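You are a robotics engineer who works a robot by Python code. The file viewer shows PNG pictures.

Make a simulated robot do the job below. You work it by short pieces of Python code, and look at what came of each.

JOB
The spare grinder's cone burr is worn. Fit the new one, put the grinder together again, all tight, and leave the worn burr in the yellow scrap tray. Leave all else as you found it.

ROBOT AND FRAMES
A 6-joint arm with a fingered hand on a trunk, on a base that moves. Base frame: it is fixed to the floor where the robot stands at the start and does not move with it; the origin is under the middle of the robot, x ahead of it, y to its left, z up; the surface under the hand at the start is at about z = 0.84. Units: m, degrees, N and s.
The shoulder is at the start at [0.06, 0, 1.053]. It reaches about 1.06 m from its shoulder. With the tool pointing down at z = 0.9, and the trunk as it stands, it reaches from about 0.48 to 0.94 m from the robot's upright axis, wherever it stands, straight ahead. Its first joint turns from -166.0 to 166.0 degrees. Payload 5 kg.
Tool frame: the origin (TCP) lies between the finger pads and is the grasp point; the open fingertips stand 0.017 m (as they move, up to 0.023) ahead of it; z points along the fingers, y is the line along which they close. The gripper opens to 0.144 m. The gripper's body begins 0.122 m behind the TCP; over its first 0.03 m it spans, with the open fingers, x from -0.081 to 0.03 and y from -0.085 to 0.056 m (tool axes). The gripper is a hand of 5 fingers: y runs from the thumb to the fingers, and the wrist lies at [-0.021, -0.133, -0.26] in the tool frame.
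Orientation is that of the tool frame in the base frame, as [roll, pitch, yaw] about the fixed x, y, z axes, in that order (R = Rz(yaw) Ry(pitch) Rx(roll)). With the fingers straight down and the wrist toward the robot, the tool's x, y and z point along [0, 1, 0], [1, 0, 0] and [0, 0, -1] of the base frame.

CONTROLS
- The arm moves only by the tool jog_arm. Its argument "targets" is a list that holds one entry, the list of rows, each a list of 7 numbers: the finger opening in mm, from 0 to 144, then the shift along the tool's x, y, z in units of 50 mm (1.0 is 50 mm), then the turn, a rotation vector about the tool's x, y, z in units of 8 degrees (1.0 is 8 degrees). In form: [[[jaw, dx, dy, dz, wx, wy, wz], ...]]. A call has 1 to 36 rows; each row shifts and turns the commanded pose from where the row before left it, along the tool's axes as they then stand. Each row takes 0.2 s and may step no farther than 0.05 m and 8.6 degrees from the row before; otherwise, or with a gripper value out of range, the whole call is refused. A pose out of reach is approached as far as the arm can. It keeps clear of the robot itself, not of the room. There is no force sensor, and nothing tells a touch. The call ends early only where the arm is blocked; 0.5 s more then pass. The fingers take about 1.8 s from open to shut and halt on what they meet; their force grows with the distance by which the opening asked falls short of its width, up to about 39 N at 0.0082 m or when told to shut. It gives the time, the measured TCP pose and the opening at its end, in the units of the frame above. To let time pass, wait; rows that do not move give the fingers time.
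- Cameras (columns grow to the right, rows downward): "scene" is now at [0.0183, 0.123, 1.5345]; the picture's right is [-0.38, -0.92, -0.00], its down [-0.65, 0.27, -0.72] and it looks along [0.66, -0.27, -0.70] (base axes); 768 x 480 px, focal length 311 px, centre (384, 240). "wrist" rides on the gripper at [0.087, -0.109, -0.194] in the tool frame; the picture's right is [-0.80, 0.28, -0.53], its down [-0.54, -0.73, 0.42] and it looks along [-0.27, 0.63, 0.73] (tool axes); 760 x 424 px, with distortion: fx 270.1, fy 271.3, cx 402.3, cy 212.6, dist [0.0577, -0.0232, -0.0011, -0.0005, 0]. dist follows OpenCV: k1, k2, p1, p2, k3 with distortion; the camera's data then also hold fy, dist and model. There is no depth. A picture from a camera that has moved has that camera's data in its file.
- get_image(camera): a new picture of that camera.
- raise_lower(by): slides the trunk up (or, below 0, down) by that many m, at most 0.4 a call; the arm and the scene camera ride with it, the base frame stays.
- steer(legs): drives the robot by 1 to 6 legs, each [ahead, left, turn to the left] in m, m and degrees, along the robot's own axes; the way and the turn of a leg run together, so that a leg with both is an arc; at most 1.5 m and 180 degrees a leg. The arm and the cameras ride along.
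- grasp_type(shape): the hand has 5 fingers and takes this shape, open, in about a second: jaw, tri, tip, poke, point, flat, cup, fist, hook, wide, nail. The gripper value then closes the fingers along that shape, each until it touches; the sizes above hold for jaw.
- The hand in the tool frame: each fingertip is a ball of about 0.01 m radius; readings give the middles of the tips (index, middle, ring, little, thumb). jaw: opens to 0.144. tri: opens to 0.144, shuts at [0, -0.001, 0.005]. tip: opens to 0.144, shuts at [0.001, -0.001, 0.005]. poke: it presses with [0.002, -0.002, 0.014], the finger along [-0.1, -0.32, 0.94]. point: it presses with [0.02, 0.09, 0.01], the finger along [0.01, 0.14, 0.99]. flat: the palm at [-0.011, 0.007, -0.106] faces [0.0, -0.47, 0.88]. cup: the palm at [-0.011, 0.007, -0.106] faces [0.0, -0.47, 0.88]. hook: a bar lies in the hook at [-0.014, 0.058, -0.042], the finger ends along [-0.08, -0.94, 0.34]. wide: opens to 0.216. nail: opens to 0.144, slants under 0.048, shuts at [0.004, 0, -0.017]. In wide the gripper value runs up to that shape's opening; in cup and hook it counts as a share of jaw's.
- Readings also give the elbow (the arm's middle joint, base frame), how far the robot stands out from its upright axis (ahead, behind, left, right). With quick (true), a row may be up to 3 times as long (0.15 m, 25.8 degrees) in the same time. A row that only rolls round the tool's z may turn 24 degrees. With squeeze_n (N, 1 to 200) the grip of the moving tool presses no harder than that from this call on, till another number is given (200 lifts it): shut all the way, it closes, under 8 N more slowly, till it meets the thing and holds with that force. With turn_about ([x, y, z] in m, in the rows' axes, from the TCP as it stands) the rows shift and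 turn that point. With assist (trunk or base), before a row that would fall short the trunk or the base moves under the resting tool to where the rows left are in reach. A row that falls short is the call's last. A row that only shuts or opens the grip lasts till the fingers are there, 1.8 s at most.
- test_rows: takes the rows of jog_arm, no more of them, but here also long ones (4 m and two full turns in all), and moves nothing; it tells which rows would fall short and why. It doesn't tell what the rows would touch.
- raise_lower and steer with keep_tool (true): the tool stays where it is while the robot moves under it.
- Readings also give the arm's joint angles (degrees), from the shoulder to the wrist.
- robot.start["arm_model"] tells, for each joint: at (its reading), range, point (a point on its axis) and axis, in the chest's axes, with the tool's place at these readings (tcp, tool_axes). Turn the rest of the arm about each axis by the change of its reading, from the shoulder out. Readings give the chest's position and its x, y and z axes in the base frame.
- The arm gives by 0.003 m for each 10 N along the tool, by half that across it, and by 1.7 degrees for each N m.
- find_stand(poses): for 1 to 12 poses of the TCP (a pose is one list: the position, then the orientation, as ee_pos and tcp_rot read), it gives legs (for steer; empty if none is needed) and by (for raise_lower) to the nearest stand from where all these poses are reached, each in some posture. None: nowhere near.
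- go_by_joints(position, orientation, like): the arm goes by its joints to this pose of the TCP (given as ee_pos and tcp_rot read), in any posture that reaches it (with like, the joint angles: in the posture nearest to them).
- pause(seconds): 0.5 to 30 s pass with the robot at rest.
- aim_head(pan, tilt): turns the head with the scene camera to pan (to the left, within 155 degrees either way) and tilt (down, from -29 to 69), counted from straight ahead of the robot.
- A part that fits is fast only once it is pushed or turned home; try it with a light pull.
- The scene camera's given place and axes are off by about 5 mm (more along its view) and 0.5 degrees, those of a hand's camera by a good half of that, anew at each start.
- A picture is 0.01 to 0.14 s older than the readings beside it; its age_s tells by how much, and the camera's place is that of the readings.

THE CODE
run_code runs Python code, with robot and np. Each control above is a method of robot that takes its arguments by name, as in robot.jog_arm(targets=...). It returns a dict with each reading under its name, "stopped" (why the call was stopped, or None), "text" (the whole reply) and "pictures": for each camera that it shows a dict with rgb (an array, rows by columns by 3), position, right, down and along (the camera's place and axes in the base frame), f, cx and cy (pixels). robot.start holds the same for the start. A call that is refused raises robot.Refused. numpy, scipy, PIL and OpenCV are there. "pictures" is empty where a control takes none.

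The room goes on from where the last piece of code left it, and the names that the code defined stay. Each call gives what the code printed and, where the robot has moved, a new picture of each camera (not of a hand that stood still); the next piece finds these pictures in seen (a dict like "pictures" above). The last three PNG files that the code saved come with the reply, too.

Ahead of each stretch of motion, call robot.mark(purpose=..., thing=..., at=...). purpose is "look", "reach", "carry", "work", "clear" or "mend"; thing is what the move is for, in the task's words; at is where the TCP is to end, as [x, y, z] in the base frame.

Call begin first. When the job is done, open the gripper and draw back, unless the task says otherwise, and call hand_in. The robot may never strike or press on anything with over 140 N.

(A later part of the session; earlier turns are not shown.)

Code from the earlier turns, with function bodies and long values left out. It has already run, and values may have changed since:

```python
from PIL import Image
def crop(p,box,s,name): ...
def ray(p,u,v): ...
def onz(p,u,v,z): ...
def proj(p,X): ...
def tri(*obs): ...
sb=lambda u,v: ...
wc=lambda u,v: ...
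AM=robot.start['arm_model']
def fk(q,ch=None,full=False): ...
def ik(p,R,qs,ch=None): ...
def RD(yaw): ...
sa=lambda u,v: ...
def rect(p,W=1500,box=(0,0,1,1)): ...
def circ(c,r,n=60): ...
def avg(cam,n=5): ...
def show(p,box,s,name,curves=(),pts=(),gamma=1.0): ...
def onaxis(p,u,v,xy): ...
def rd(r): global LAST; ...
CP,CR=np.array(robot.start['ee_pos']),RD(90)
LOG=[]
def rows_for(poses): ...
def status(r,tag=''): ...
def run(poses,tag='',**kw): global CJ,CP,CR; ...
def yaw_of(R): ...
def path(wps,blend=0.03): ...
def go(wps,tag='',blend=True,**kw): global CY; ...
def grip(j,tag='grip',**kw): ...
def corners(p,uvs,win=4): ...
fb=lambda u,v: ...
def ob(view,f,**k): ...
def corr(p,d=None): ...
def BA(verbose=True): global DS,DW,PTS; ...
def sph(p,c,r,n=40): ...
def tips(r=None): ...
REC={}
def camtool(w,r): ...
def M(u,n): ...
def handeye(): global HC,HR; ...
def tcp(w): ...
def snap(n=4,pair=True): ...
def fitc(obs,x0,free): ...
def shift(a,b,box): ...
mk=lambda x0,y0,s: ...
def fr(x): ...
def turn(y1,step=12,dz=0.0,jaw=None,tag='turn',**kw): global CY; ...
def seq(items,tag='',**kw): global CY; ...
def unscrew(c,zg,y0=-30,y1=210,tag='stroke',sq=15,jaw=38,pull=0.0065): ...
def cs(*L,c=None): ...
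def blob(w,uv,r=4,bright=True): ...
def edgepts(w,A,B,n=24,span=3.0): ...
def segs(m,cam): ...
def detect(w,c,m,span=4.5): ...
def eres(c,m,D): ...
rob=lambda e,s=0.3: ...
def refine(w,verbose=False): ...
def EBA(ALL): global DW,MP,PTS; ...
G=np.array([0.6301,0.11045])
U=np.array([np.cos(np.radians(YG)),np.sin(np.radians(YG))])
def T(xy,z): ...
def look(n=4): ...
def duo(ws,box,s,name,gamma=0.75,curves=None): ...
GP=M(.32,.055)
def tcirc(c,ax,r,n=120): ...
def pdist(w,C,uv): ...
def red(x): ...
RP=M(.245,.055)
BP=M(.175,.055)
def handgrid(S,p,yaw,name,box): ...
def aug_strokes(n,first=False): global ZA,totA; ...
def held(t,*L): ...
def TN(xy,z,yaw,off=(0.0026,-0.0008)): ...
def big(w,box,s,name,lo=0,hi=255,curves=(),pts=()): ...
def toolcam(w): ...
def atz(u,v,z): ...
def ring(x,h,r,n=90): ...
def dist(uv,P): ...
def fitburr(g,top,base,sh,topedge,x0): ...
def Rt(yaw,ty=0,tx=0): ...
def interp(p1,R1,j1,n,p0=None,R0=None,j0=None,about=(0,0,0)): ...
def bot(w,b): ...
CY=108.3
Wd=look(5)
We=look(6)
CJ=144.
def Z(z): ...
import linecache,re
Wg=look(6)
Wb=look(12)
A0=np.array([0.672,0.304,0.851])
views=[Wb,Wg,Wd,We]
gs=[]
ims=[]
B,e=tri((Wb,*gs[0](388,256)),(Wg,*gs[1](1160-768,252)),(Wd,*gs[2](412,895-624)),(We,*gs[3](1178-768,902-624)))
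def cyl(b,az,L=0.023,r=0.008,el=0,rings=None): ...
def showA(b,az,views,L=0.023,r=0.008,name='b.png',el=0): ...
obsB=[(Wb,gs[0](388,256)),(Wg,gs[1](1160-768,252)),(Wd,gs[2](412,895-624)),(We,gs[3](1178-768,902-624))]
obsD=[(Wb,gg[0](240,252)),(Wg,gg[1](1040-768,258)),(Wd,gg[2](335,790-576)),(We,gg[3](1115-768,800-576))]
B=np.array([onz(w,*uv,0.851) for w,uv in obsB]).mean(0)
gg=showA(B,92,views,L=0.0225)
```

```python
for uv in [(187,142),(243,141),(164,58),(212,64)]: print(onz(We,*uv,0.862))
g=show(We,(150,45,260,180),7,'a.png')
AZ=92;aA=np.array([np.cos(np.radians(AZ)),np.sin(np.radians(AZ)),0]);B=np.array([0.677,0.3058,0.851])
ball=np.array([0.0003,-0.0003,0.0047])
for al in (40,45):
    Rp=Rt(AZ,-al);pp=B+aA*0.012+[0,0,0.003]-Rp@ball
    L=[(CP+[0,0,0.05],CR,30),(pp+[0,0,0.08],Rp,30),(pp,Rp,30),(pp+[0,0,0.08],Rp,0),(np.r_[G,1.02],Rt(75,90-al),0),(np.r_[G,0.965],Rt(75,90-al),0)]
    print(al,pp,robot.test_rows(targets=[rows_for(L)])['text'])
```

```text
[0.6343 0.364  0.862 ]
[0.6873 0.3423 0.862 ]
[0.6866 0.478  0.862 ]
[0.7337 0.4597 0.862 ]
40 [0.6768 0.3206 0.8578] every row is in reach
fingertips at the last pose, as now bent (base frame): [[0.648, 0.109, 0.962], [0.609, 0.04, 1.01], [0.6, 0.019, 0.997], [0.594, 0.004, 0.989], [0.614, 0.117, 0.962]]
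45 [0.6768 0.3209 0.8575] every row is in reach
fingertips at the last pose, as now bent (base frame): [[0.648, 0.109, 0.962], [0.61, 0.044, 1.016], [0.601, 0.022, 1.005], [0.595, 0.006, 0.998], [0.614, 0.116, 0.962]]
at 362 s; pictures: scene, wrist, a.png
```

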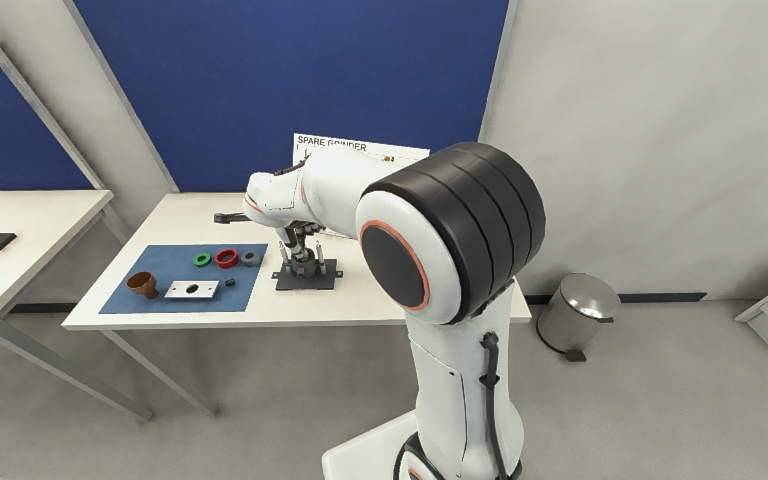

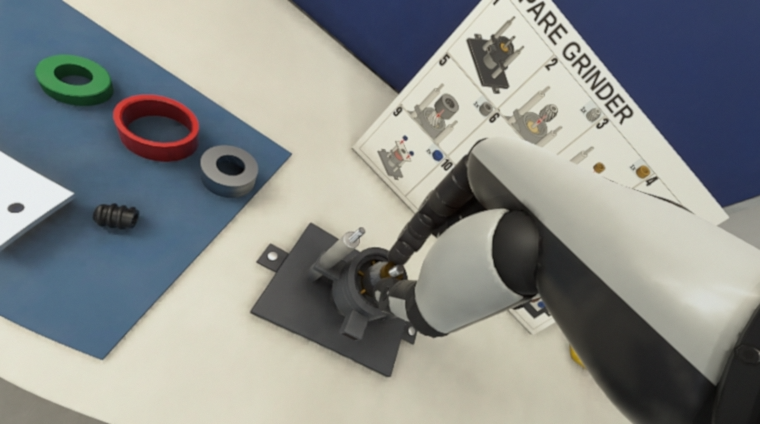

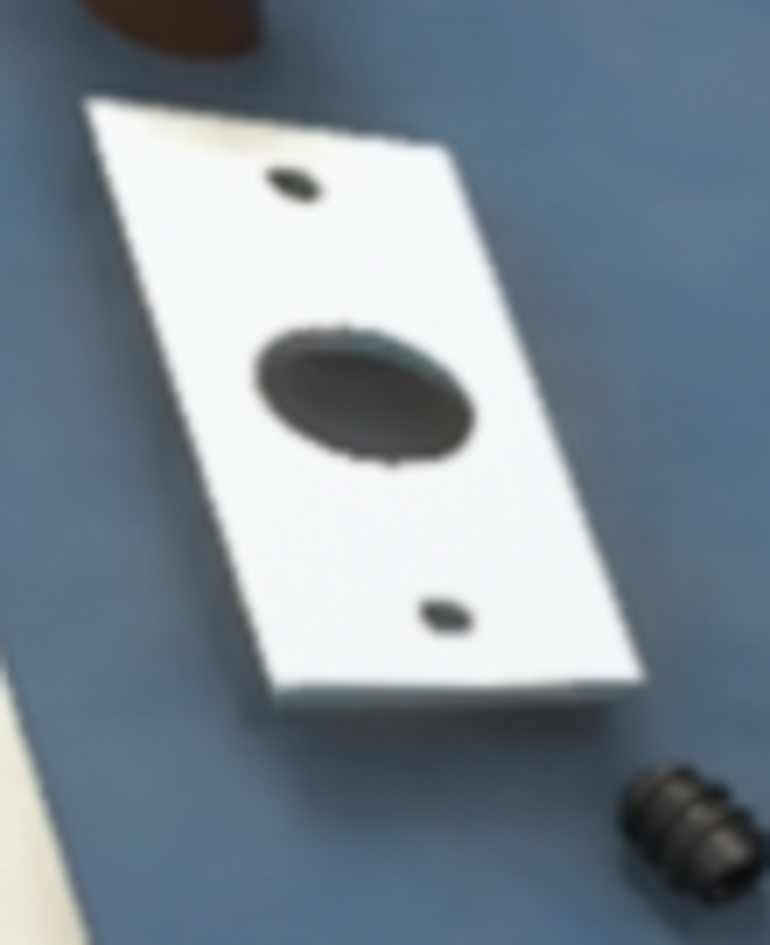

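```python
def flow(wps,tag='',dry=False,**kw):
    """wps: (pos, yaw, tilt_y, jaw, step); rounded corners"""
    global CY,CTY
    X=np.array([np.r_[CP,CY,CTY,CJ]]+[np.r_[w[0],w[1],w[2],w[3]] for w in wps]);V=[w[4] for w in wps]
    Ts=[max(np.linalg.norm(b[:3]-a[:3])/v,np.hypot(b[3]-a[3],b[4]-a[4])/7.8,1e-3) for a,b,v in zip(X,X[1:],V)]
    t=np.r_[0,np.cumsum(Ts)];n=int(np.ceil(t[-1]-1e-6))
    ts=np.linspace(0,t[-1],n*20+1);F=np.stack([np.interp(ts,t,X[:,k]) for k in range(6)],1)
    if n>2:
        w=21;Fp=np.r_[np.repeat(F[:1],w//2,0),F,np.repeat(F[-1:],w//2+20,0)]
        F=np.stack([np.convolve(Fp[:,k],np.ones(w)/w,'valid') for k in range(6)],1);n+=1
    F=[F[20*i] for i in range(1,n+1)];L=[(f[:3],Rt(f[3],f[4]),min(144,max(0,f[5]))) for f in F]
    if dry: return L
    r=run(L,tag,**kw);CY,CTY=F[-1][3],F[-1][4];return r
CTY=0.
AL=40;Rp=Rt(AZ,-AL);pp=B+aA*0.012+[0,0,0.003]-Rp@ball
robot.mark(purpose='clear',thing='spacer',at=[*map(float,G),1.0])
p=CP.copy();grip(30,'open')
robot.mark(purpose='reach',thing='feed-screw nut of the cone burr',at=[*map(float,pp)])
flow([(p+[0,0,0.053],68.3,0,30,0.018),(T((0.655,0.21),1.005),80,-12,32,0.04),(T(pp,0.93),AZ,-AL,34,0.035),(T(pp,0.880),AZ,-AL,34,0.018)],'over screw')
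Wa=look(8);Sa=corr(avg('scene',8));print(LAST['fingertips'])
show(Wa,(330,225,440,335),8,'a.png',curves=cyl(B,AZ,0.0225),gamma=.6)
show(Sa,(170,235,270,315),10,'b.png',curves=cyl(B,AZ,0.0225),gamma=.7)
```

```text
open t 363.5 pos [0.6291 0.1089 0.9495] err mm [ 0.8 -1.7 -1. ] rot err [0. 0. 0.] yaw 68.3 grip 0.0316 
over screw t 366.6 pos [0.6764 0.3203 0.8778] err mm [ 0.5 -0.7 -1.6] rot err [ 0.   0.  -0.3] yaw 91.7 grip 0.0335 
  refine n 79 med px 0.12 d [-0.3 -1.3  0.8] [ 0.01  0.03 -0.15] tcp [0.6767 0.3222 0.8778] err [ 0.9  1.2 -1.6]
[[0.0, 0.0269, 0.0047], [-0.0126, -0.0045, -0.0662], [-0.0359, -0.0098, -0.0787], [-0.0516, -0.0109, -0.0882], [-0.0009, -0.0277, 0.0042]]
at 367 s; pictures: scene, wrist, a.png, b.png
```

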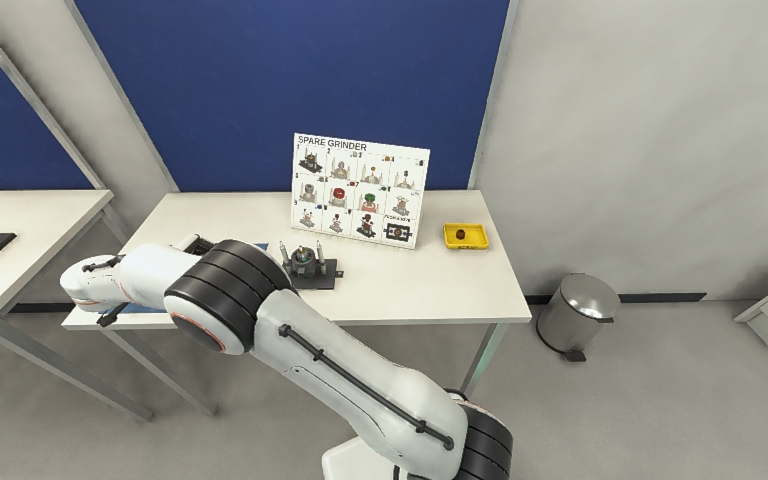

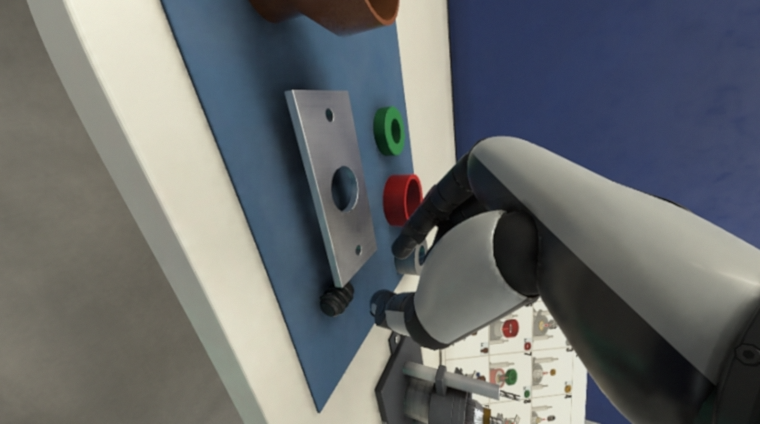

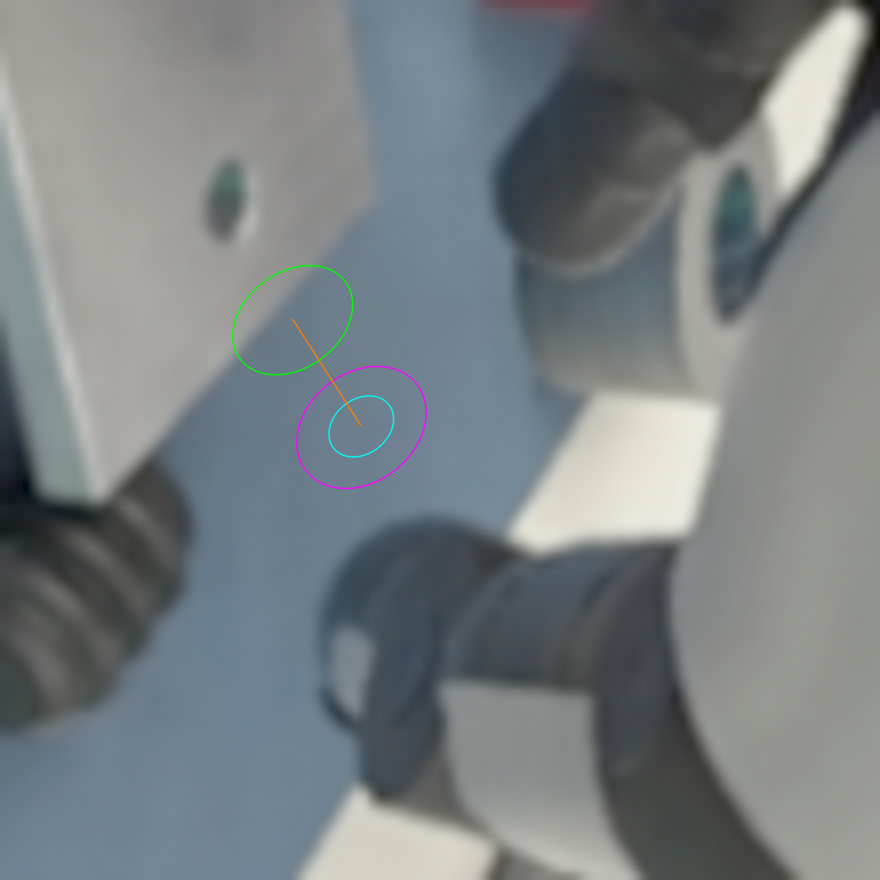

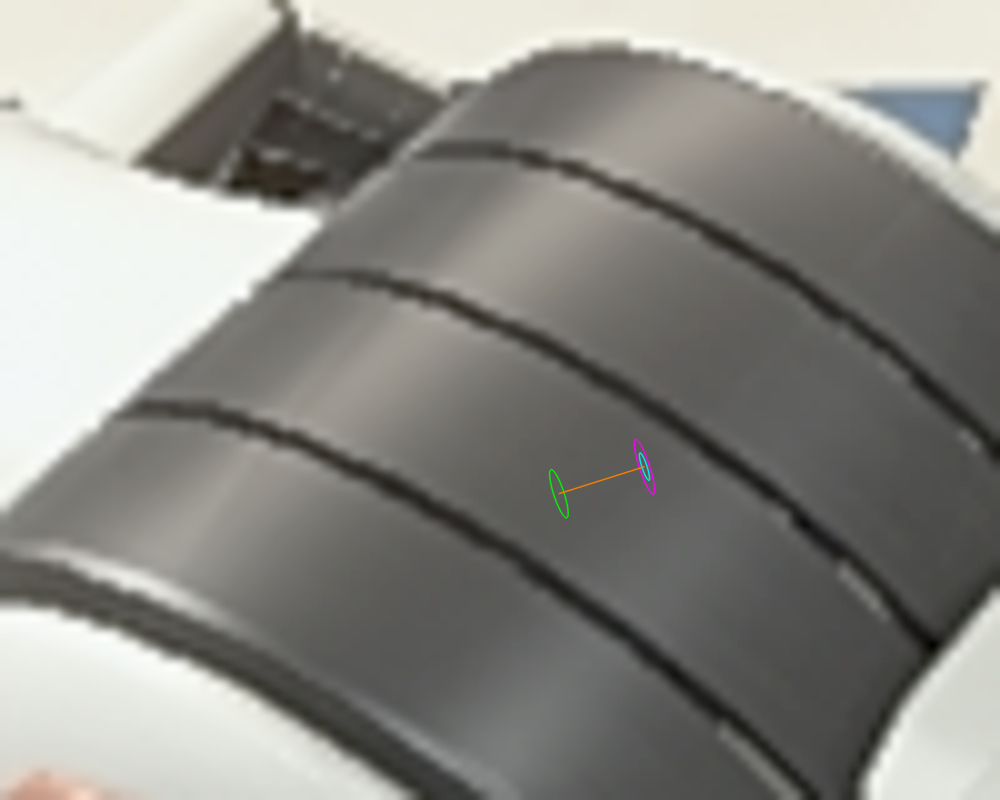

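```python
PC=np.array([[0.6343,0.364,0.862],[0.6873,0.3423,0.862],[0.7337,0.4597,0.862],[0.6866,0.478,0.862],[0.6343,0.364,0.862]])
Wa2=look(10)
g=big(Wa2,(305,265,375,330),13,'a.png',5,130)
show(Wa2,(240,0,480,424),3,'b.png',curves=[PC,circ([*BP,0.869],0.0238),circ([*RP,0.866],0.03),circ([*GP,0.855],0.0238)],gamma=.7)
print(onz(Wa2,337,299,0.851),Wa2['position'],LAST['elbow'],LAST['text'])
```

```text
refine n 79 med px 0.13 d [-0.2 -1.2  0.9] [ 0.02  0.02 -0.14] tcp [0.6768 0.3222 0.8778] err [ 0.9  1.2 -1.6]
[0.6344 0.3443 0.851 ] [0.5629 0.5092 0.9723] [0.2682, 0.2003, 1.2609] time_s: 366.6
ee_pos: [0.6764, 0.3203, 0.8778]
tcp_rot: [-180.0, 40.0, 91.7]
grip_width: 0.0335
shape: tip
fingertips: [[0.0, 0.0269, 0.0047], [-0.0126, -0.0045, -0.0662], [-0.0359, -0.0098, -0.0787], [-0.0516, -0.0109, -0.0882], [-0.0009, -0.0277, 0.0042]]
joint angles: [-44.4, 48.2, 0.0, 71.1, -80.9, 79.8, 33.5]
elbow: [0.2682, 0.2003, 1.2609]
joints allow a turn about the tool's z of: [50.0, -90.0]
trunk travel left (down, up): [-0.462, 0.128]
robot x, y, heading: [0.0026, 0.0023, 0.2]
stands out: [0.738, 0.319, 0.54, 0.319]
chest position: [0.0009, 0.0023, 1.0528]
chest axes: [[1.0, 0.0001, -0.0012], [-0.0001, 1.0, -0.0018], [0.0012, 0.0018, 1.0]]
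head pan, tilt: [-22.6, 44.3]
at 367 s; pictures: a.png, b.png
```

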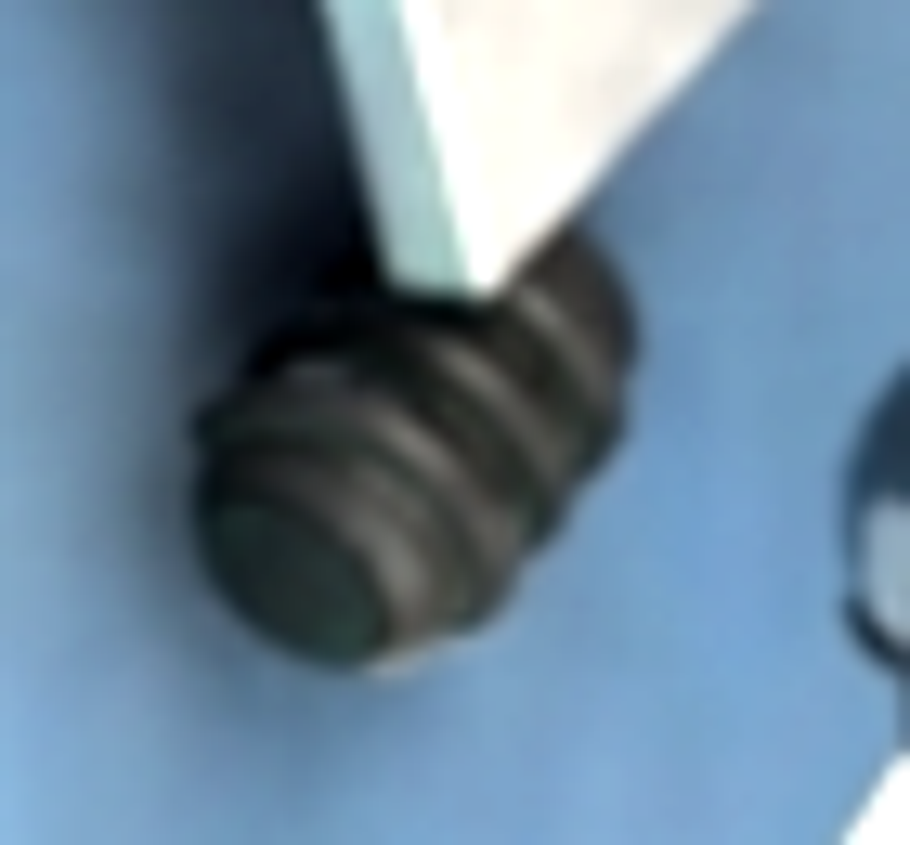

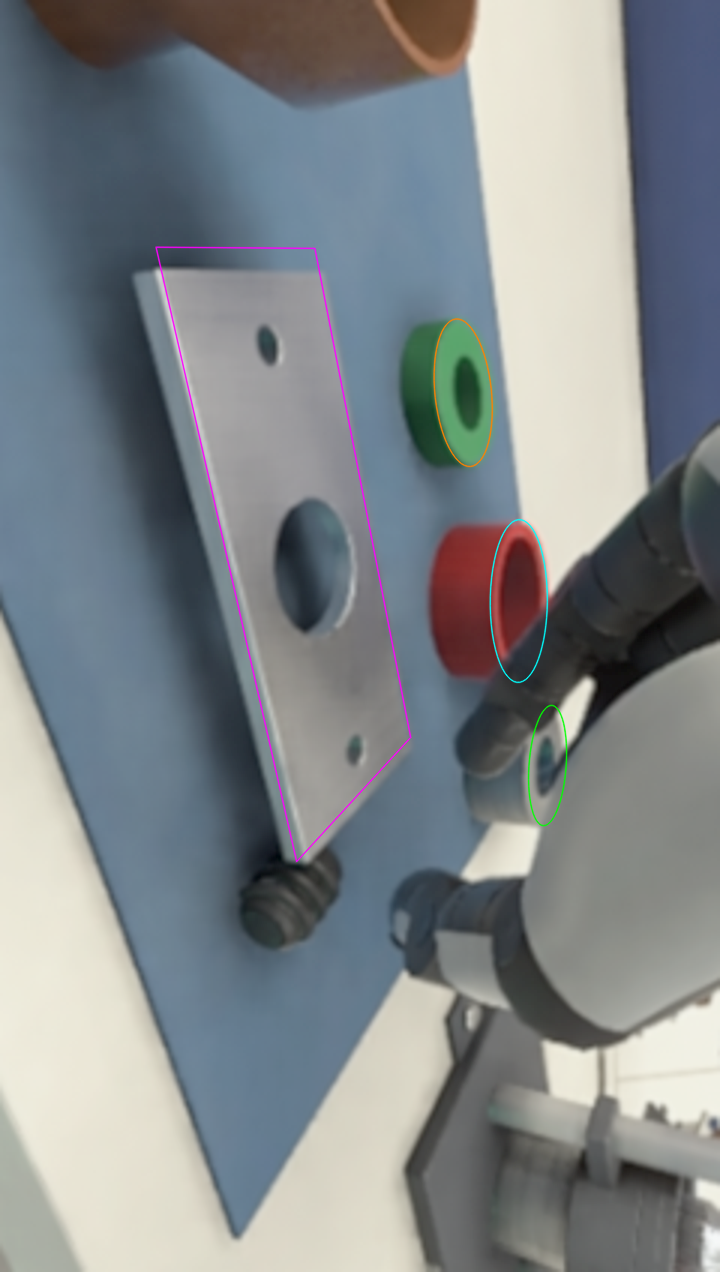

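```python
D1=onz(Wa2,*g(297,582),0.851);print(D1)
ims=[]
for az in (150,158):
    a=np.array([np.cos(np.radians(az)),np.sin(np.radians(az)),0]);B1=D1-a*0.0225
    big(Wa2,(305,265,375,330),11,'a.png',5,130,curves=cyl(B1,az,0.0225,rings=[(0,0.008),(0.0225,0.006),(0.0205,0.008),(0.011,0.0097)]));ims.append(np.array(Image.open('a.png')));print(B1)
Image.fromarray(np.concatenate(ims,1)).save('a.png')
print(robot.start['arm_model'])
```

```text
[0.6239 0.3491 0.851 ]
[0.6434 0.3379 0.851 ]
[0.6448 0.3407 0.851 ]
{'at': [55.14, -9.53, 0.0, 110.2, 14.51, 71.65, -87.12], 'range': [[-164.0, 164.0], [-84.0, 118.0], [0.0, 0.0], [2.0, 147.0], [-164.0, 164.0], [-164.0, 164.0], [-172.0, 172.0]], 'point': [[0.0598, 0.0002, -0.1714], [0.0598, 0.0003, 0.0003], [0.0497, 0.0147, 0.1049], [0.0483, 0.0167, 0.3556], [0.1262, -0.0951, 0.3698], [0.2829, -0.32, 0.3182], [0.325, -0.3201, 0.2623]], 'axis': [[0.0002, -0.0003, -1.0], [0.8205, 0.5716, 0.0], [0.0, 0.0, 0.0], [0.8205, 0.5716, 0.0], [0.5618, -0.8064, -0.1848], [0.9917, 0.043, 0.1208], [0.6017, -0.0008, -0.7988]], 'slides': [False, False, False, False, False, False, False], 'tcp': [0.4162, -0.2989, 0.058], 'tool_axes': [[0.0005, 1.0, -0.0006], [1.0, -0.0005, -0.0002], [-0.0002, -0.0006, -1.0]]}
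at 367 s; pictures: a.png
```

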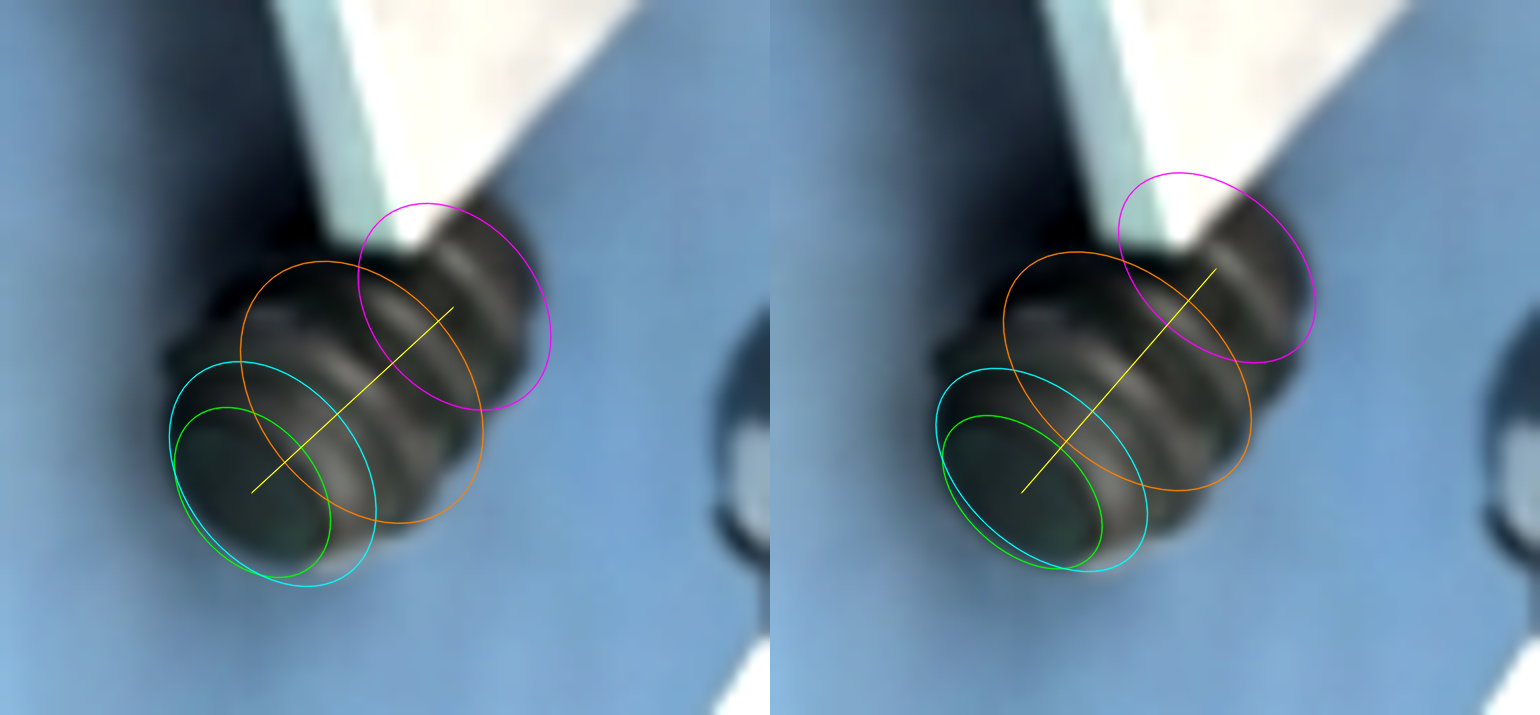

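```python
def jpath(L,q0):
    q=np.array(q0,float);out=[]
    for p_,R_,j in L:
        q,e=ik(p_,R_,q);out.append(np.r_[q,e*1e3])
    return np.array(out)
sv=(CP.copy(),CR.copy(),CJ,CY,CTY)
q0=[l for l in LOG if l[0]=='open'][-1][3]['joint_angles'] if 'joint_angles' in LOG[-1][3] else None
print(LOG[-1][3].keys())
CP,CR,CJ,CY,CTY=p.copy(),RD(68.3),30,68.3,0
L=flow([(p+[0,0,0.053],68.3,0,30,0.018),(T((0.655,0.21),1.005),80,-12,32,0.04),(T(pp,0.93),AZ,-AL,34,0.035),(T(pp,0.880),AZ,-AL,34,0.018)],dry=True)
CP,CR,CJ,CY,CTY=sv
key=[k for k in LOG[-1][3] if 'joint' in k and 'angle' in k][0]
q0=[l for l in LOG if l[0]=='open'][-1][3][key];print(q0)
for l,q in zip(L,jpath(L,q0)): print(l[0].round(3),round(l[2],1),q.round(0))
```

```text
dict_keys(['stopped', 'text', 'time_s', 'ee_pos', 'tcp_rot', 'grip_width', 'shape', 'fingertips', 'joint angles', 'elbow', "joints allow a turn about the tool's z of", 'trunk travel left (down, up)', 'robot x, y, heading', 'stands out', 'chest position', 'chest axes', 'head pan, tilt'])
[-17.5, 8.3, 0.0, 113.9, -52.2, 40.5, 58.9]
Traceback (most recent call last):
  File "code137", line 4, in jpath
    q,e=ik(p_,R_,q);out.append(np.r_[q,e*1e3])
        ~~^^^^^^^^^
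  File "code3", line 21, in ik
    r=least_squares(f,np.clip(np.array(qs)[J],RG[J,0]+.01,RG[J,1]-.01),bounds=(RG[J,0],RG[J,1]),x_scale=50)
  File "code3", line 19, in f
    q=np.zeros(7);q[J]=x;a,b=fk(q,ch)
                             ~~^^^^^^
  File "code3", line 12, in fk
    pts.append(R@PT[j]+t+ch)
               ~^~~~~~
ValueError: matmul: Input operand 1 does not have enough dimensions (has 0, gufunc core with signature (n?,k),(k,m?)->(n?,m?) requires 1)
at 367 s; pictures: none, as the robot has not moved
```

```python
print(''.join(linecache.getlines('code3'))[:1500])
PT=np.array(robot.start['arm_model']['point'])
for l,q in zip(L,jpath(L,q0)): print(l[0].round(3),round(l[2],1),q.round(0))
```

```text
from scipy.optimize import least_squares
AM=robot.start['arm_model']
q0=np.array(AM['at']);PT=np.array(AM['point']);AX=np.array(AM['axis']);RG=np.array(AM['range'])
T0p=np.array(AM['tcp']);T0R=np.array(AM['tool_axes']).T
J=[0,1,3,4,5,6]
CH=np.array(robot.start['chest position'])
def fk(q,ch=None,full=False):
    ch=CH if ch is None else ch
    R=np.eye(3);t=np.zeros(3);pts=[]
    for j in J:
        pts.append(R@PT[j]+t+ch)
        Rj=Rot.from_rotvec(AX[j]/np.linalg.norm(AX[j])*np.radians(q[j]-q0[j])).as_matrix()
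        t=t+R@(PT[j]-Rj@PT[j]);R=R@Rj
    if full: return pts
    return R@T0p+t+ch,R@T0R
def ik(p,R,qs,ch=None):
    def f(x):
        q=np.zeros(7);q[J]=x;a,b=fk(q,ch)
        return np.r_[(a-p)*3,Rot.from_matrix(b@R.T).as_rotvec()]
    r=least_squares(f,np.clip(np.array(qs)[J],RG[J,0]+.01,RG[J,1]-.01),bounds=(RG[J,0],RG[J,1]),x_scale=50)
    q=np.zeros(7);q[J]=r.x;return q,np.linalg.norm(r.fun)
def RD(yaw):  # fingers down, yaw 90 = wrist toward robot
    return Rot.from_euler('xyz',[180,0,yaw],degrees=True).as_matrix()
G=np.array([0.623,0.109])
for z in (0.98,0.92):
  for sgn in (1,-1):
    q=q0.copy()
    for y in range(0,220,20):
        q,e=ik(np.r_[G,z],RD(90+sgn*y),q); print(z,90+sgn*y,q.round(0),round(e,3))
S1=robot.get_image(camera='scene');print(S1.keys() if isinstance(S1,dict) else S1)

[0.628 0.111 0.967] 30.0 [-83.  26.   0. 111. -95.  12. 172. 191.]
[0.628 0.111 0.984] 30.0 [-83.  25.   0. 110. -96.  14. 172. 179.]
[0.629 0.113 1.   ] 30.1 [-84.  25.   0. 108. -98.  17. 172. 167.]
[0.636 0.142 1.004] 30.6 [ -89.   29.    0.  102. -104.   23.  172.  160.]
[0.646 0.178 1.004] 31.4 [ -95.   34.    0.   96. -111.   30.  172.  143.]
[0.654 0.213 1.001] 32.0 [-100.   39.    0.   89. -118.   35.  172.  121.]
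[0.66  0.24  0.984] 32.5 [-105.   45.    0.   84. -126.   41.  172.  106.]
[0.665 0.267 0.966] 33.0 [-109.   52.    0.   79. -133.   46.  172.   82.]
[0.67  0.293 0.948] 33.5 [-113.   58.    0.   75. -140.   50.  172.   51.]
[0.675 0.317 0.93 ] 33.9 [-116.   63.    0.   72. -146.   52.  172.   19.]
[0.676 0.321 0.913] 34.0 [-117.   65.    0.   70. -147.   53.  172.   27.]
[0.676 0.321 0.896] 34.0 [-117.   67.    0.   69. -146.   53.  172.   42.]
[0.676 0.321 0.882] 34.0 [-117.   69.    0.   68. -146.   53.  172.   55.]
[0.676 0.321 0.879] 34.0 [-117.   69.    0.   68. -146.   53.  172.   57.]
at 367 s; pictures: none, as the robot has not moved
```

```python
qs=list(q0);q0=np.array(AM['at'])
for l,q in zip(L,jpath(L,qs)): print(l[0].round(3),round(l[2],1),q.round(0))
print(LAST['joint angles'])
```

```text
[0.628 0.111 0.967] 30.0 [-18.   7.   0. 113. -51.  43.  56.   0.]
[0.628 0.111 0.984] 30.0 [-18.   6.   0. 111. -49.  45.  53.   0.]
[0.629 0.113 1.   ] 30.1 [-18.   6.   0. 110. -49.  47.  50.   0.]
[0.636 0.142 1.004] 30.6 [-22.   9.   0. 105. -51.  52.  47.   0.]
[0.646 0.178 1.004] 31.4 [-26.  13.   0.  99. -54.  56.  44.   0.]
[0.654 0.213 1.001] 32.0 [-30.  18.   0.  94. -58.  61.  41.   0.]
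[0.66  0.24  0.984] 32.5 [-34.  24.   0.  88. -64.  67.  38.   0.]
[0.665 0.267 0.966] 33.0 [-38.  31.   0.  83. -69.  72.  36.   0.]
[0.67  0.293 0.948] 33.5 [-41.  38.   0.  76. -75.  77.  32.   0.]
[0.675 0.317 0.93 ] 33.9 [-44.  44.   0.  70. -80.  82.  28.   0.]
[0.676 0.321 0.913] 34.0 [-44.  46.   0.  70. -81.  82.  29.   0.]
[0.676 0.321 0.896] 34.0 [-44.  47.   0.  70. -81.  81.  31.   0.]
[0.676 0.321 0.882] 34.0 [-44.  48.   0.  71. -81.  80.  33.   0.]
[0.676 0.321 0.879] 34.0 [-44.  48.   0.  71. -81.  80.  33.   0.]
[-44.4, 48.2, 0.0, 71.1, -80.9, 79.8, 33.5]
at 367 s; pictures: none, as the robot has not moved
```

```python
AZ=155;aA=np.array([np.cos(np.radians(AZ)),np.sin(np.radians(AZ)),0]);Cs=D1-aA*0.0112
C2=np.r_[M(0.172,-0.075),0.851]
Lt=[(T(Cs,0.89),RD(65),38),(T(C2,0.86),RD(67),0),(T(C2,0.90),RD(67),38),(T(C2,0.89),Rt(157,-40),38),(T(C2,0.857),Rt(157,-40),38),(T(C2,0.95),Rt(157,-40),0),(T(G,1.02),Rt(115,50),0),(T(G,0.965),Rt(115,50),0)]
print(robot.test_rows(targets=[rows_for(Lt)])['text']);print(jpath(Lt,LAST['joint angles']).round(0))
robot.mark(purpose='mend',thing='feed-screw nut, rolled against the top plate',at=[*map(float,Cs[:2]),0.86])
flow([(CP+[-0.004,0,0.022],88,-32,36,0.012),(T(Cs,0.903),65,0,40,0.015),(T(Cs,0.888),65,0,40,0.008)],'over screw')
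Wa=look(10)
B1=D1-aA*0.0225
g=big(Wa,(340,250,410,320),12,'a.png',5,150,curves=cyl(B1,AZ,0.0225))
```

```text
would fall short: row 7 (row 7: the arm can't take that pose from this posture; short by 0.193 m and 93.0 degrees; another posture of the arm reaches the last pose; with assist the robot looks for a place from which the rows are in reach)
fingertips at the last pose, as now bent (base frame): [[0.651, 0.124, 0.961], [0.65, 0.054, 0.998], [0.655, 0.03, 0.988], [0.662, 0.014, 0.982], [0.603, 0.1, 0.961]]
[[ -41.   31.    0.   91.  -61.   59.   77.    0.]
 [ -37.   28.    0.  101.  -63.   50.   83.    0.]
 [ -37.   25.    0.   99.  -61.   54.   77.    0.]
 [ -32.   16.    0.  122. -159.   13.  102.    0.]
 [ -33.   20.    0.  122. -164.   17.  105.    9.]
 [ -32.   10.    0.  120. -113.    6.   59.    0.]
 [  14.   26.    0.   96.  -91.  -83.  151.    0.]
 [  14.   30.    0.   98.  -90.  -80.  144.    0.]]
over screw t 369.4 pos [0.6334 0.3429 0.8864] err mm [ 0.2 -1.9 -1. ] rot err [ 0.05 -0.13 -0.  ] yaw 65.0 grip 0.0401 
  refine n 102 med px 0.1 d [-1.1  0.3  0.5] [ 0.01  0.08 -0.06] tcp [0.6343 0.3446 0.8864] err [ 1.1 -0.2 -1. ]
at 369 s; pictures: scene, wrist, a.png
```

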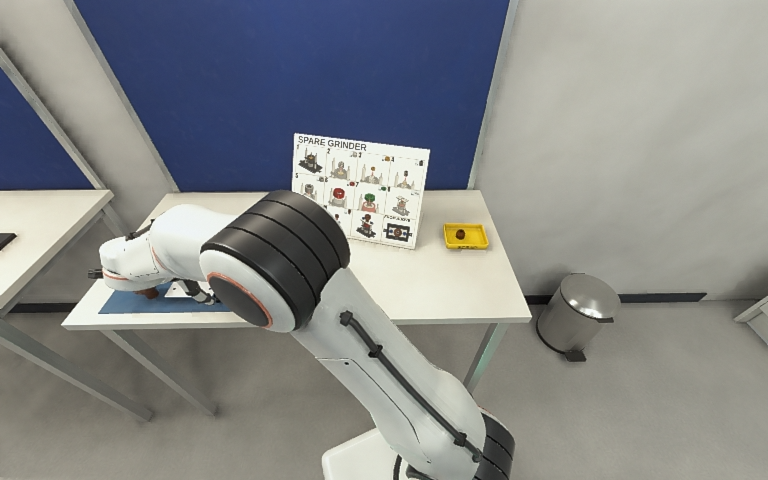

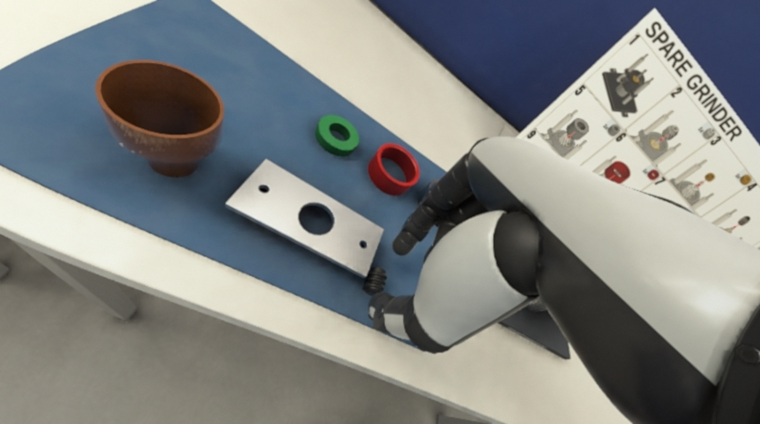

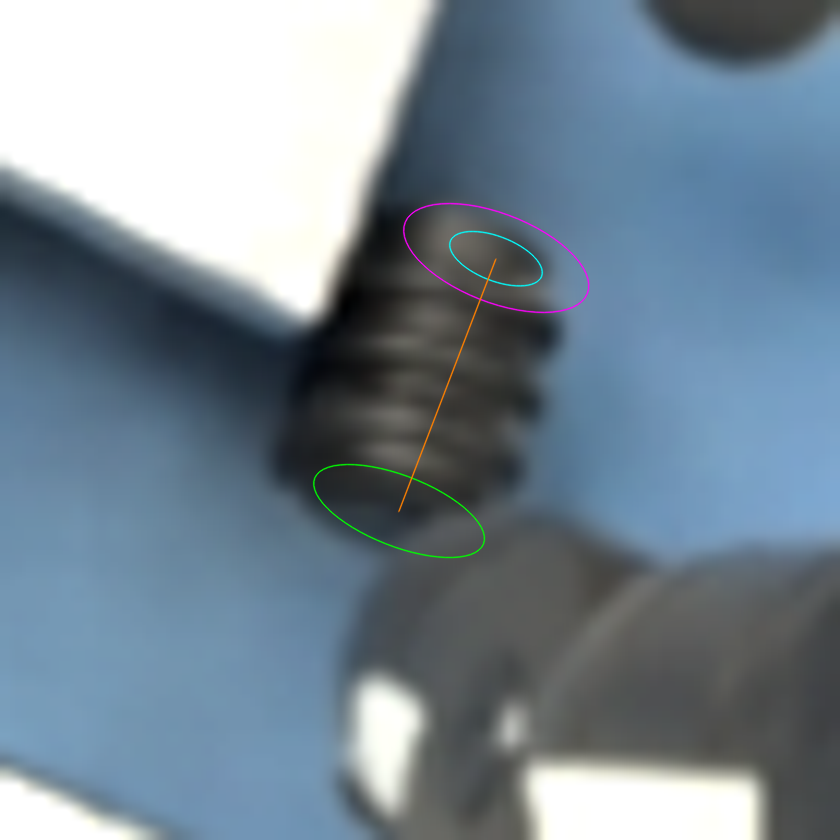

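```python
print(tri((Wa2,327.4,309.3),(Wa,*g(380,503))))
print(tri((Wa2,305+(1205-770)/11,265+272/11),(Wa,*g(458,255))))
for z in (0.851,0.852): print(onz(Wa,*g(380,503),z),onz(Wa,*g(458,255),z))
for az,py in ((92,75),(92,92),(92,110),(110,110),(75,60)):
    C2=np.r_[M(0.172,-0.05),0.851];q=[-44.4,48.2,0,71.1,-80.9,79.8,33.5]
    sv=(CP.copy(),CR.copy(),CJ,CY,CTY);CP,CR,CY,CTY=T(C2,0.857),Rt(az,-40),az,-40
    Lq=flow([(T(C2,0.93),az,-40,0,0.03),(T(G+0.08*U,1.03),(az+py)/2,10,0,0.04),(T(G,1.02),py,50,0,0.04),(T(G,0.97),py,50,0,0.03)],dry=True)
    CP,CR,CJ,CY,CTY=sv
    Q=jpath(Lq,q);print(az,py,'start',Q[0].round(0),'end',Q[-1].round(0),'min j6',Q[:,5].min().round(0),'max step',np.abs(np.diff(Q[:,:7],axis=0)).max(0).round(0),'err',Q[:,7].max().round(1))
```

```text
(array([0.6236, 0.3513, 0.8526]), [0.0005, 0.0005])
(array([0.6431, 0.3441, 0.8532]), [0.0006, 0.0006])
[0.6245 0.3507 0.851 ] [0.6443 0.343  0.851 ]
[0.6242 0.3512 0.852 ] [0.644  0.3436 0.852 ]
92 75 start [-44.  41.   0.  83. -82.  77.  38.   0.] end [  9.   8.   0. 130.  95.  40. -78.   0.] min j6 25.0 max step [ 5.  6.  0.  5. 26.  7. 22.] err 0.0
92 92 start [-44.  41.   0.  83. -82.  77.  38.   0.] end [ 14.  16.   0. 118.  69.  57. -76.   0.] min j6 33.0 max step [ 6.  6.  0.  5. 20.  9. 18.] err 0.0
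92 110 start [-44.  41.   0.  83. -82.  77.  38.   0.] end [ 15.  27.   0. 103.  49.  75. -80.   0.] min j6 36.0 max step [ 6.  7.  0.  6. 20. 10. 19.] err 0.0
110 110 start [-43.  32.   0.  97. -86.  57.  44.   0.] end [ 15.  27.   0. 103.  49.  75. -80.   0.] min j6 34.0 max step [ 6.  5.  0.  2. 20.  8. 17.] err 0.0
75 60 start [-43.  51.   0.  66. -82.  97.  32.   0.] end [  1.   2.   0. 137. 133.  26. -93.   0.] min j6 8.0 max step [ 4.  7.  0.  7. 64. 11. 58.] err 0.0
at 369 s; pictures: none, as the robot has not moved
```

```python
Cs=np.array([0.6338,0.3468,0.852]);E=Wa['tcp']-Wa['cp'];E[2]=-0.0005
flow([(np.r_[Cs[:2],0.874]-E,69,0,38,0.007),(np.r_[Cs[:2],0.8606]-E,69,0,38,0.005)],'down')
Wo=look(5)
grip(0,'grip',squeeze_n=5)
Wb=look(6);print(LAST['fingertips'])
duo([Wo,Wb],(355,235,425,310),10,'a.png',gamma=.6)
```

```text
down t 371.1 pos [0.6336 0.3469 0.8613] err mm [ 0.9 -0.1  0.2] rot err [-0.19  0.07 -0.3 ] yaw 68.7 grip 0.0388 
  refine n 91 med px 0.09 d [-0.4 -1.3  0.2] [0.01 0.1  0.01] tcp [0.6328 0.3465 0.8608] err [ 0.2 -0.4 -0.3]
grip t 371.8 pos [0.6342 0.346  0.8606] err mm [ 1.5 -1.  -0.5] rot err [-0.22 -0.02 -0.3 ] yaw 68.7 grip 0.0247 
  refine n 98 med px 0.07 d [-0.4 -0.4  0.5] [-0.    0.06 -0.01] tcp [0.6339 0.3466 0.8613] err [ 1.2 -0.4  0.2]
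[[0.0008, 0.0231, 0.0059], [-0.0116, -0.0067, -0.0673], [-0.0359, -0.0098, -0.0787], [-0.0516, -0.0109, -0.0882], [-0.0002, -0.0229, 0.0044]]
at 372 s; pictures: scene, wrist, a.png
```

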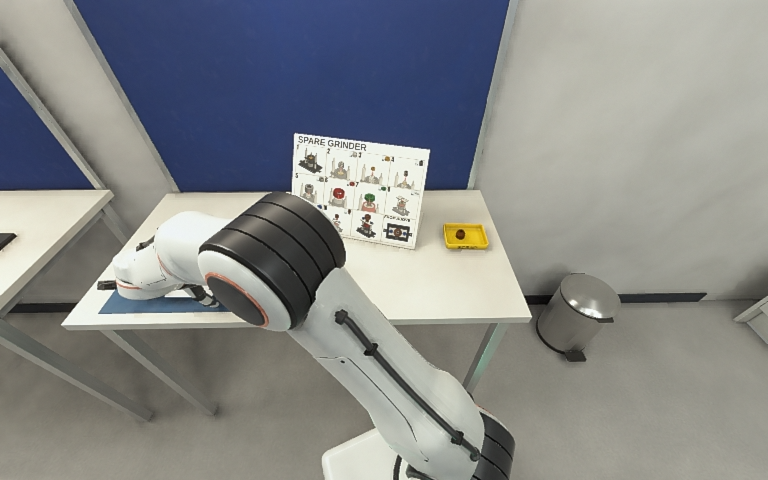

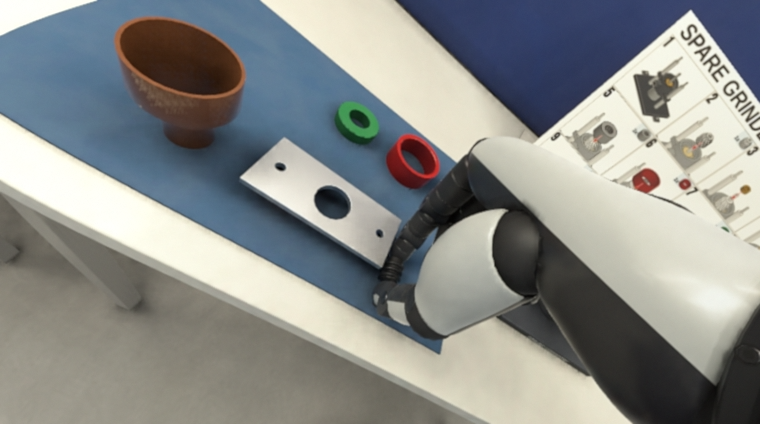

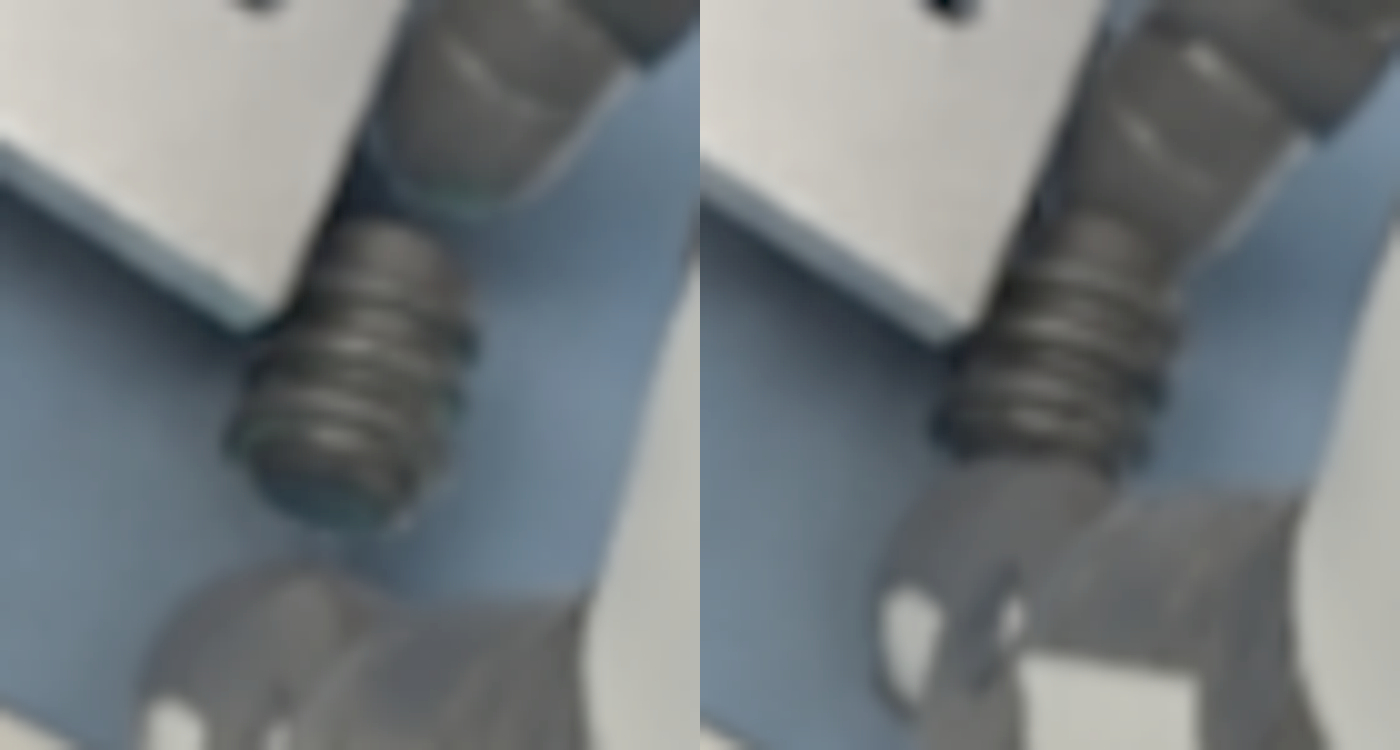

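```python
C2=np.r_[M(0.172,-0.05),0.852];z0=CP[2]
robot.mark(purpose='mend',thing='feed-screw nut, to a clear spot',at=[*map(float,C2[:2]),0.86])
W_=[(CP+np.r_[-0.004*U,0.007],68,0,0,0.005),(T(C2,z0+0.008),17,0,0,0.015),(T(C2,z0+0.0004),15,0,0,0.004)]
Lq=flow(W_,dry=True);print(robot.test_rows(targets=[rows_for(Lq)])['text'][:200])
flow(W_,'shift')
Wc=look(6);print(LAST['fingertips'])
duo([Wb,Wc],(355,235,425,310),10,'a.png',gamma=.6)
```

```text
every row is in reach
fingertips at the last pose, as now bent (base frame): [[0.652, 0.266, 0.855], [0.634, 0.29, 0.928], [0.61, 0.288, 0.94], [0.595, 0.285, 0.949], [0.641, 0.308, 0.856]]
shift t 374.6 pos [0.6466 0.2874 0.8614] err mm [ 0.3 -1.7  0.5] rot err [-0.37  0.21  0.1 ] yaw 15.1 grip 0.0183 
  refine n 81 med px 0.13 d [-0.3 -0.6 -0.1] [ 0.08  0.03 -0.01] tcp [0.6474 0.2885 0.8615] err [ 1.  -0.6  0.6]
[[0.0015, 0.0188, 0.006], [-0.0123, -0.0041, -0.0798], [-0.0361, -0.007, -0.0914], [-0.0521, -0.009, -0.0983], [0.0005, -0.0196, 0.0043]]
at 375 s; pictures: scene, wrist, a.png
```

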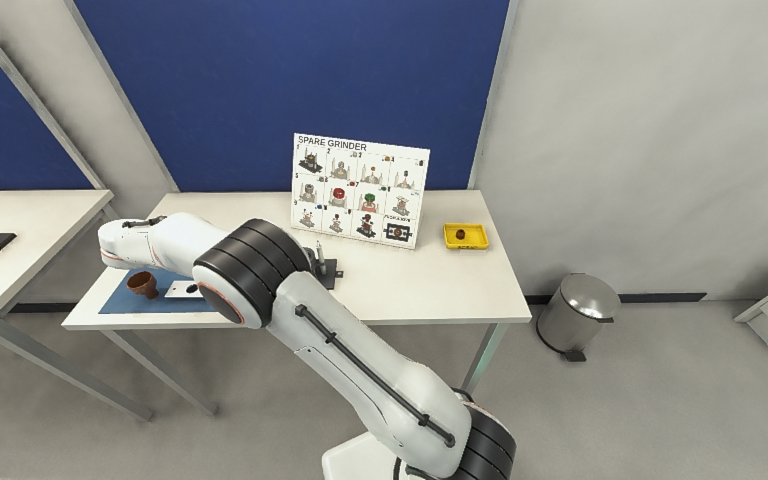

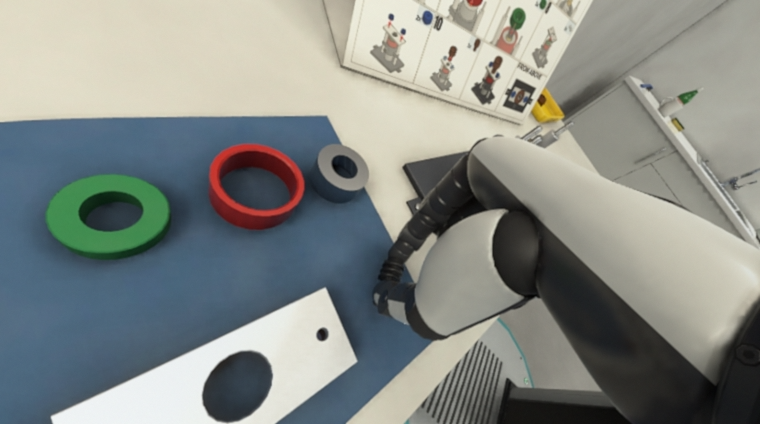

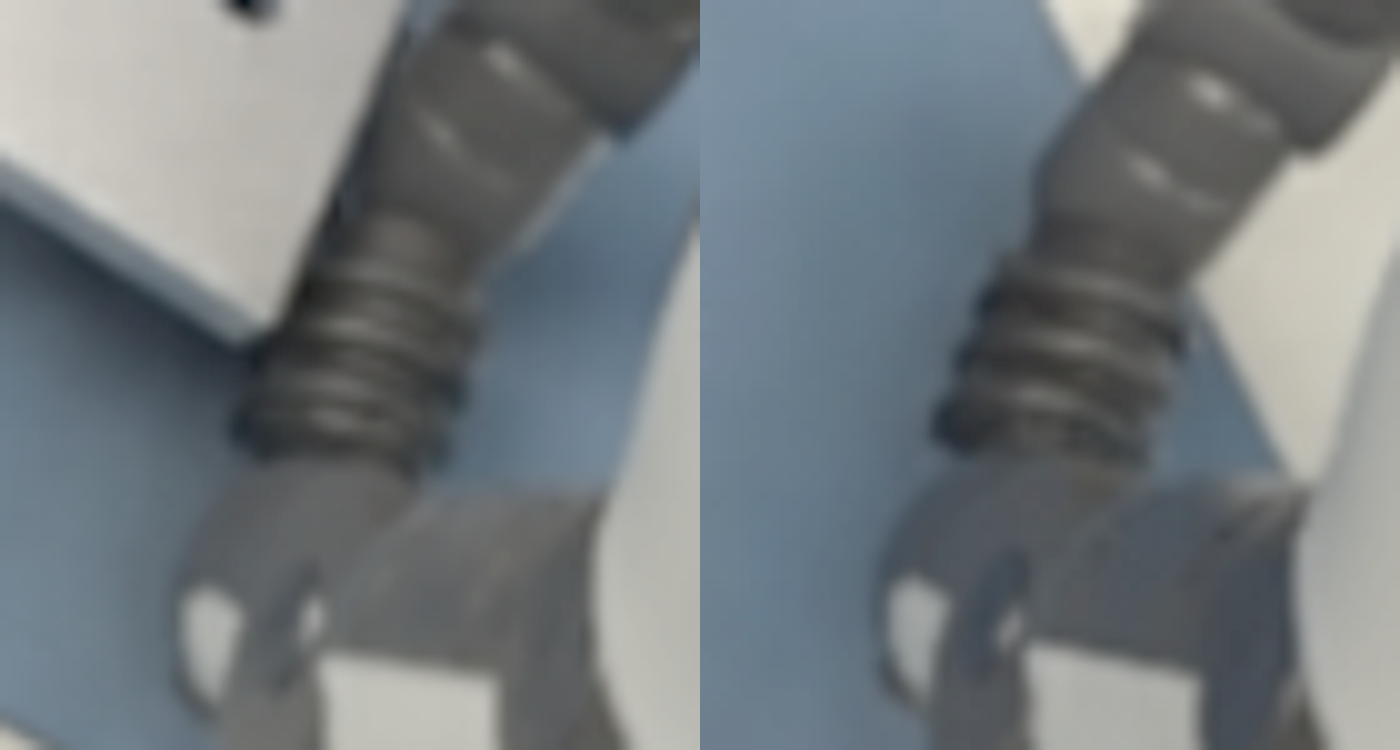

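```python
p=CP.copy()
run([(p-[0,0,0.0013],CR,0),(p-[0,0,0.0013],CR,24),(p-[0,0,0.0013],CR,38)],'lay')
Wa=look(8);print(LAST['fingertips'])
g=big(Wa,(355,240,425,310),12,'a.png',5,150)
```

```text
lay t 376.9 pos [0.6465 0.2878 0.8603] err mm [ 0.2 -1.3  0.7] rot err [-0.27  0.24  0.1 ] yaw 15.1 grip 0.0393 
  refine n 76 med px 0.1 d [-1.2 -0.  -0.3] [ 0.08  0.02 -0.07] tcp [0.6472 0.2886 0.8602] err [ 0.9 -0.6  0.6]
[[0.0009, 0.026, 0.0039], [-0.0114, -0.0052, -0.0748], [-0.035, -0.01, -0.0869], [-0.0503, -0.0106, -0.0941], [0.0002, -0.026, 0.0033]]
at 377 s; pictures: scene, wrist, a.png
```

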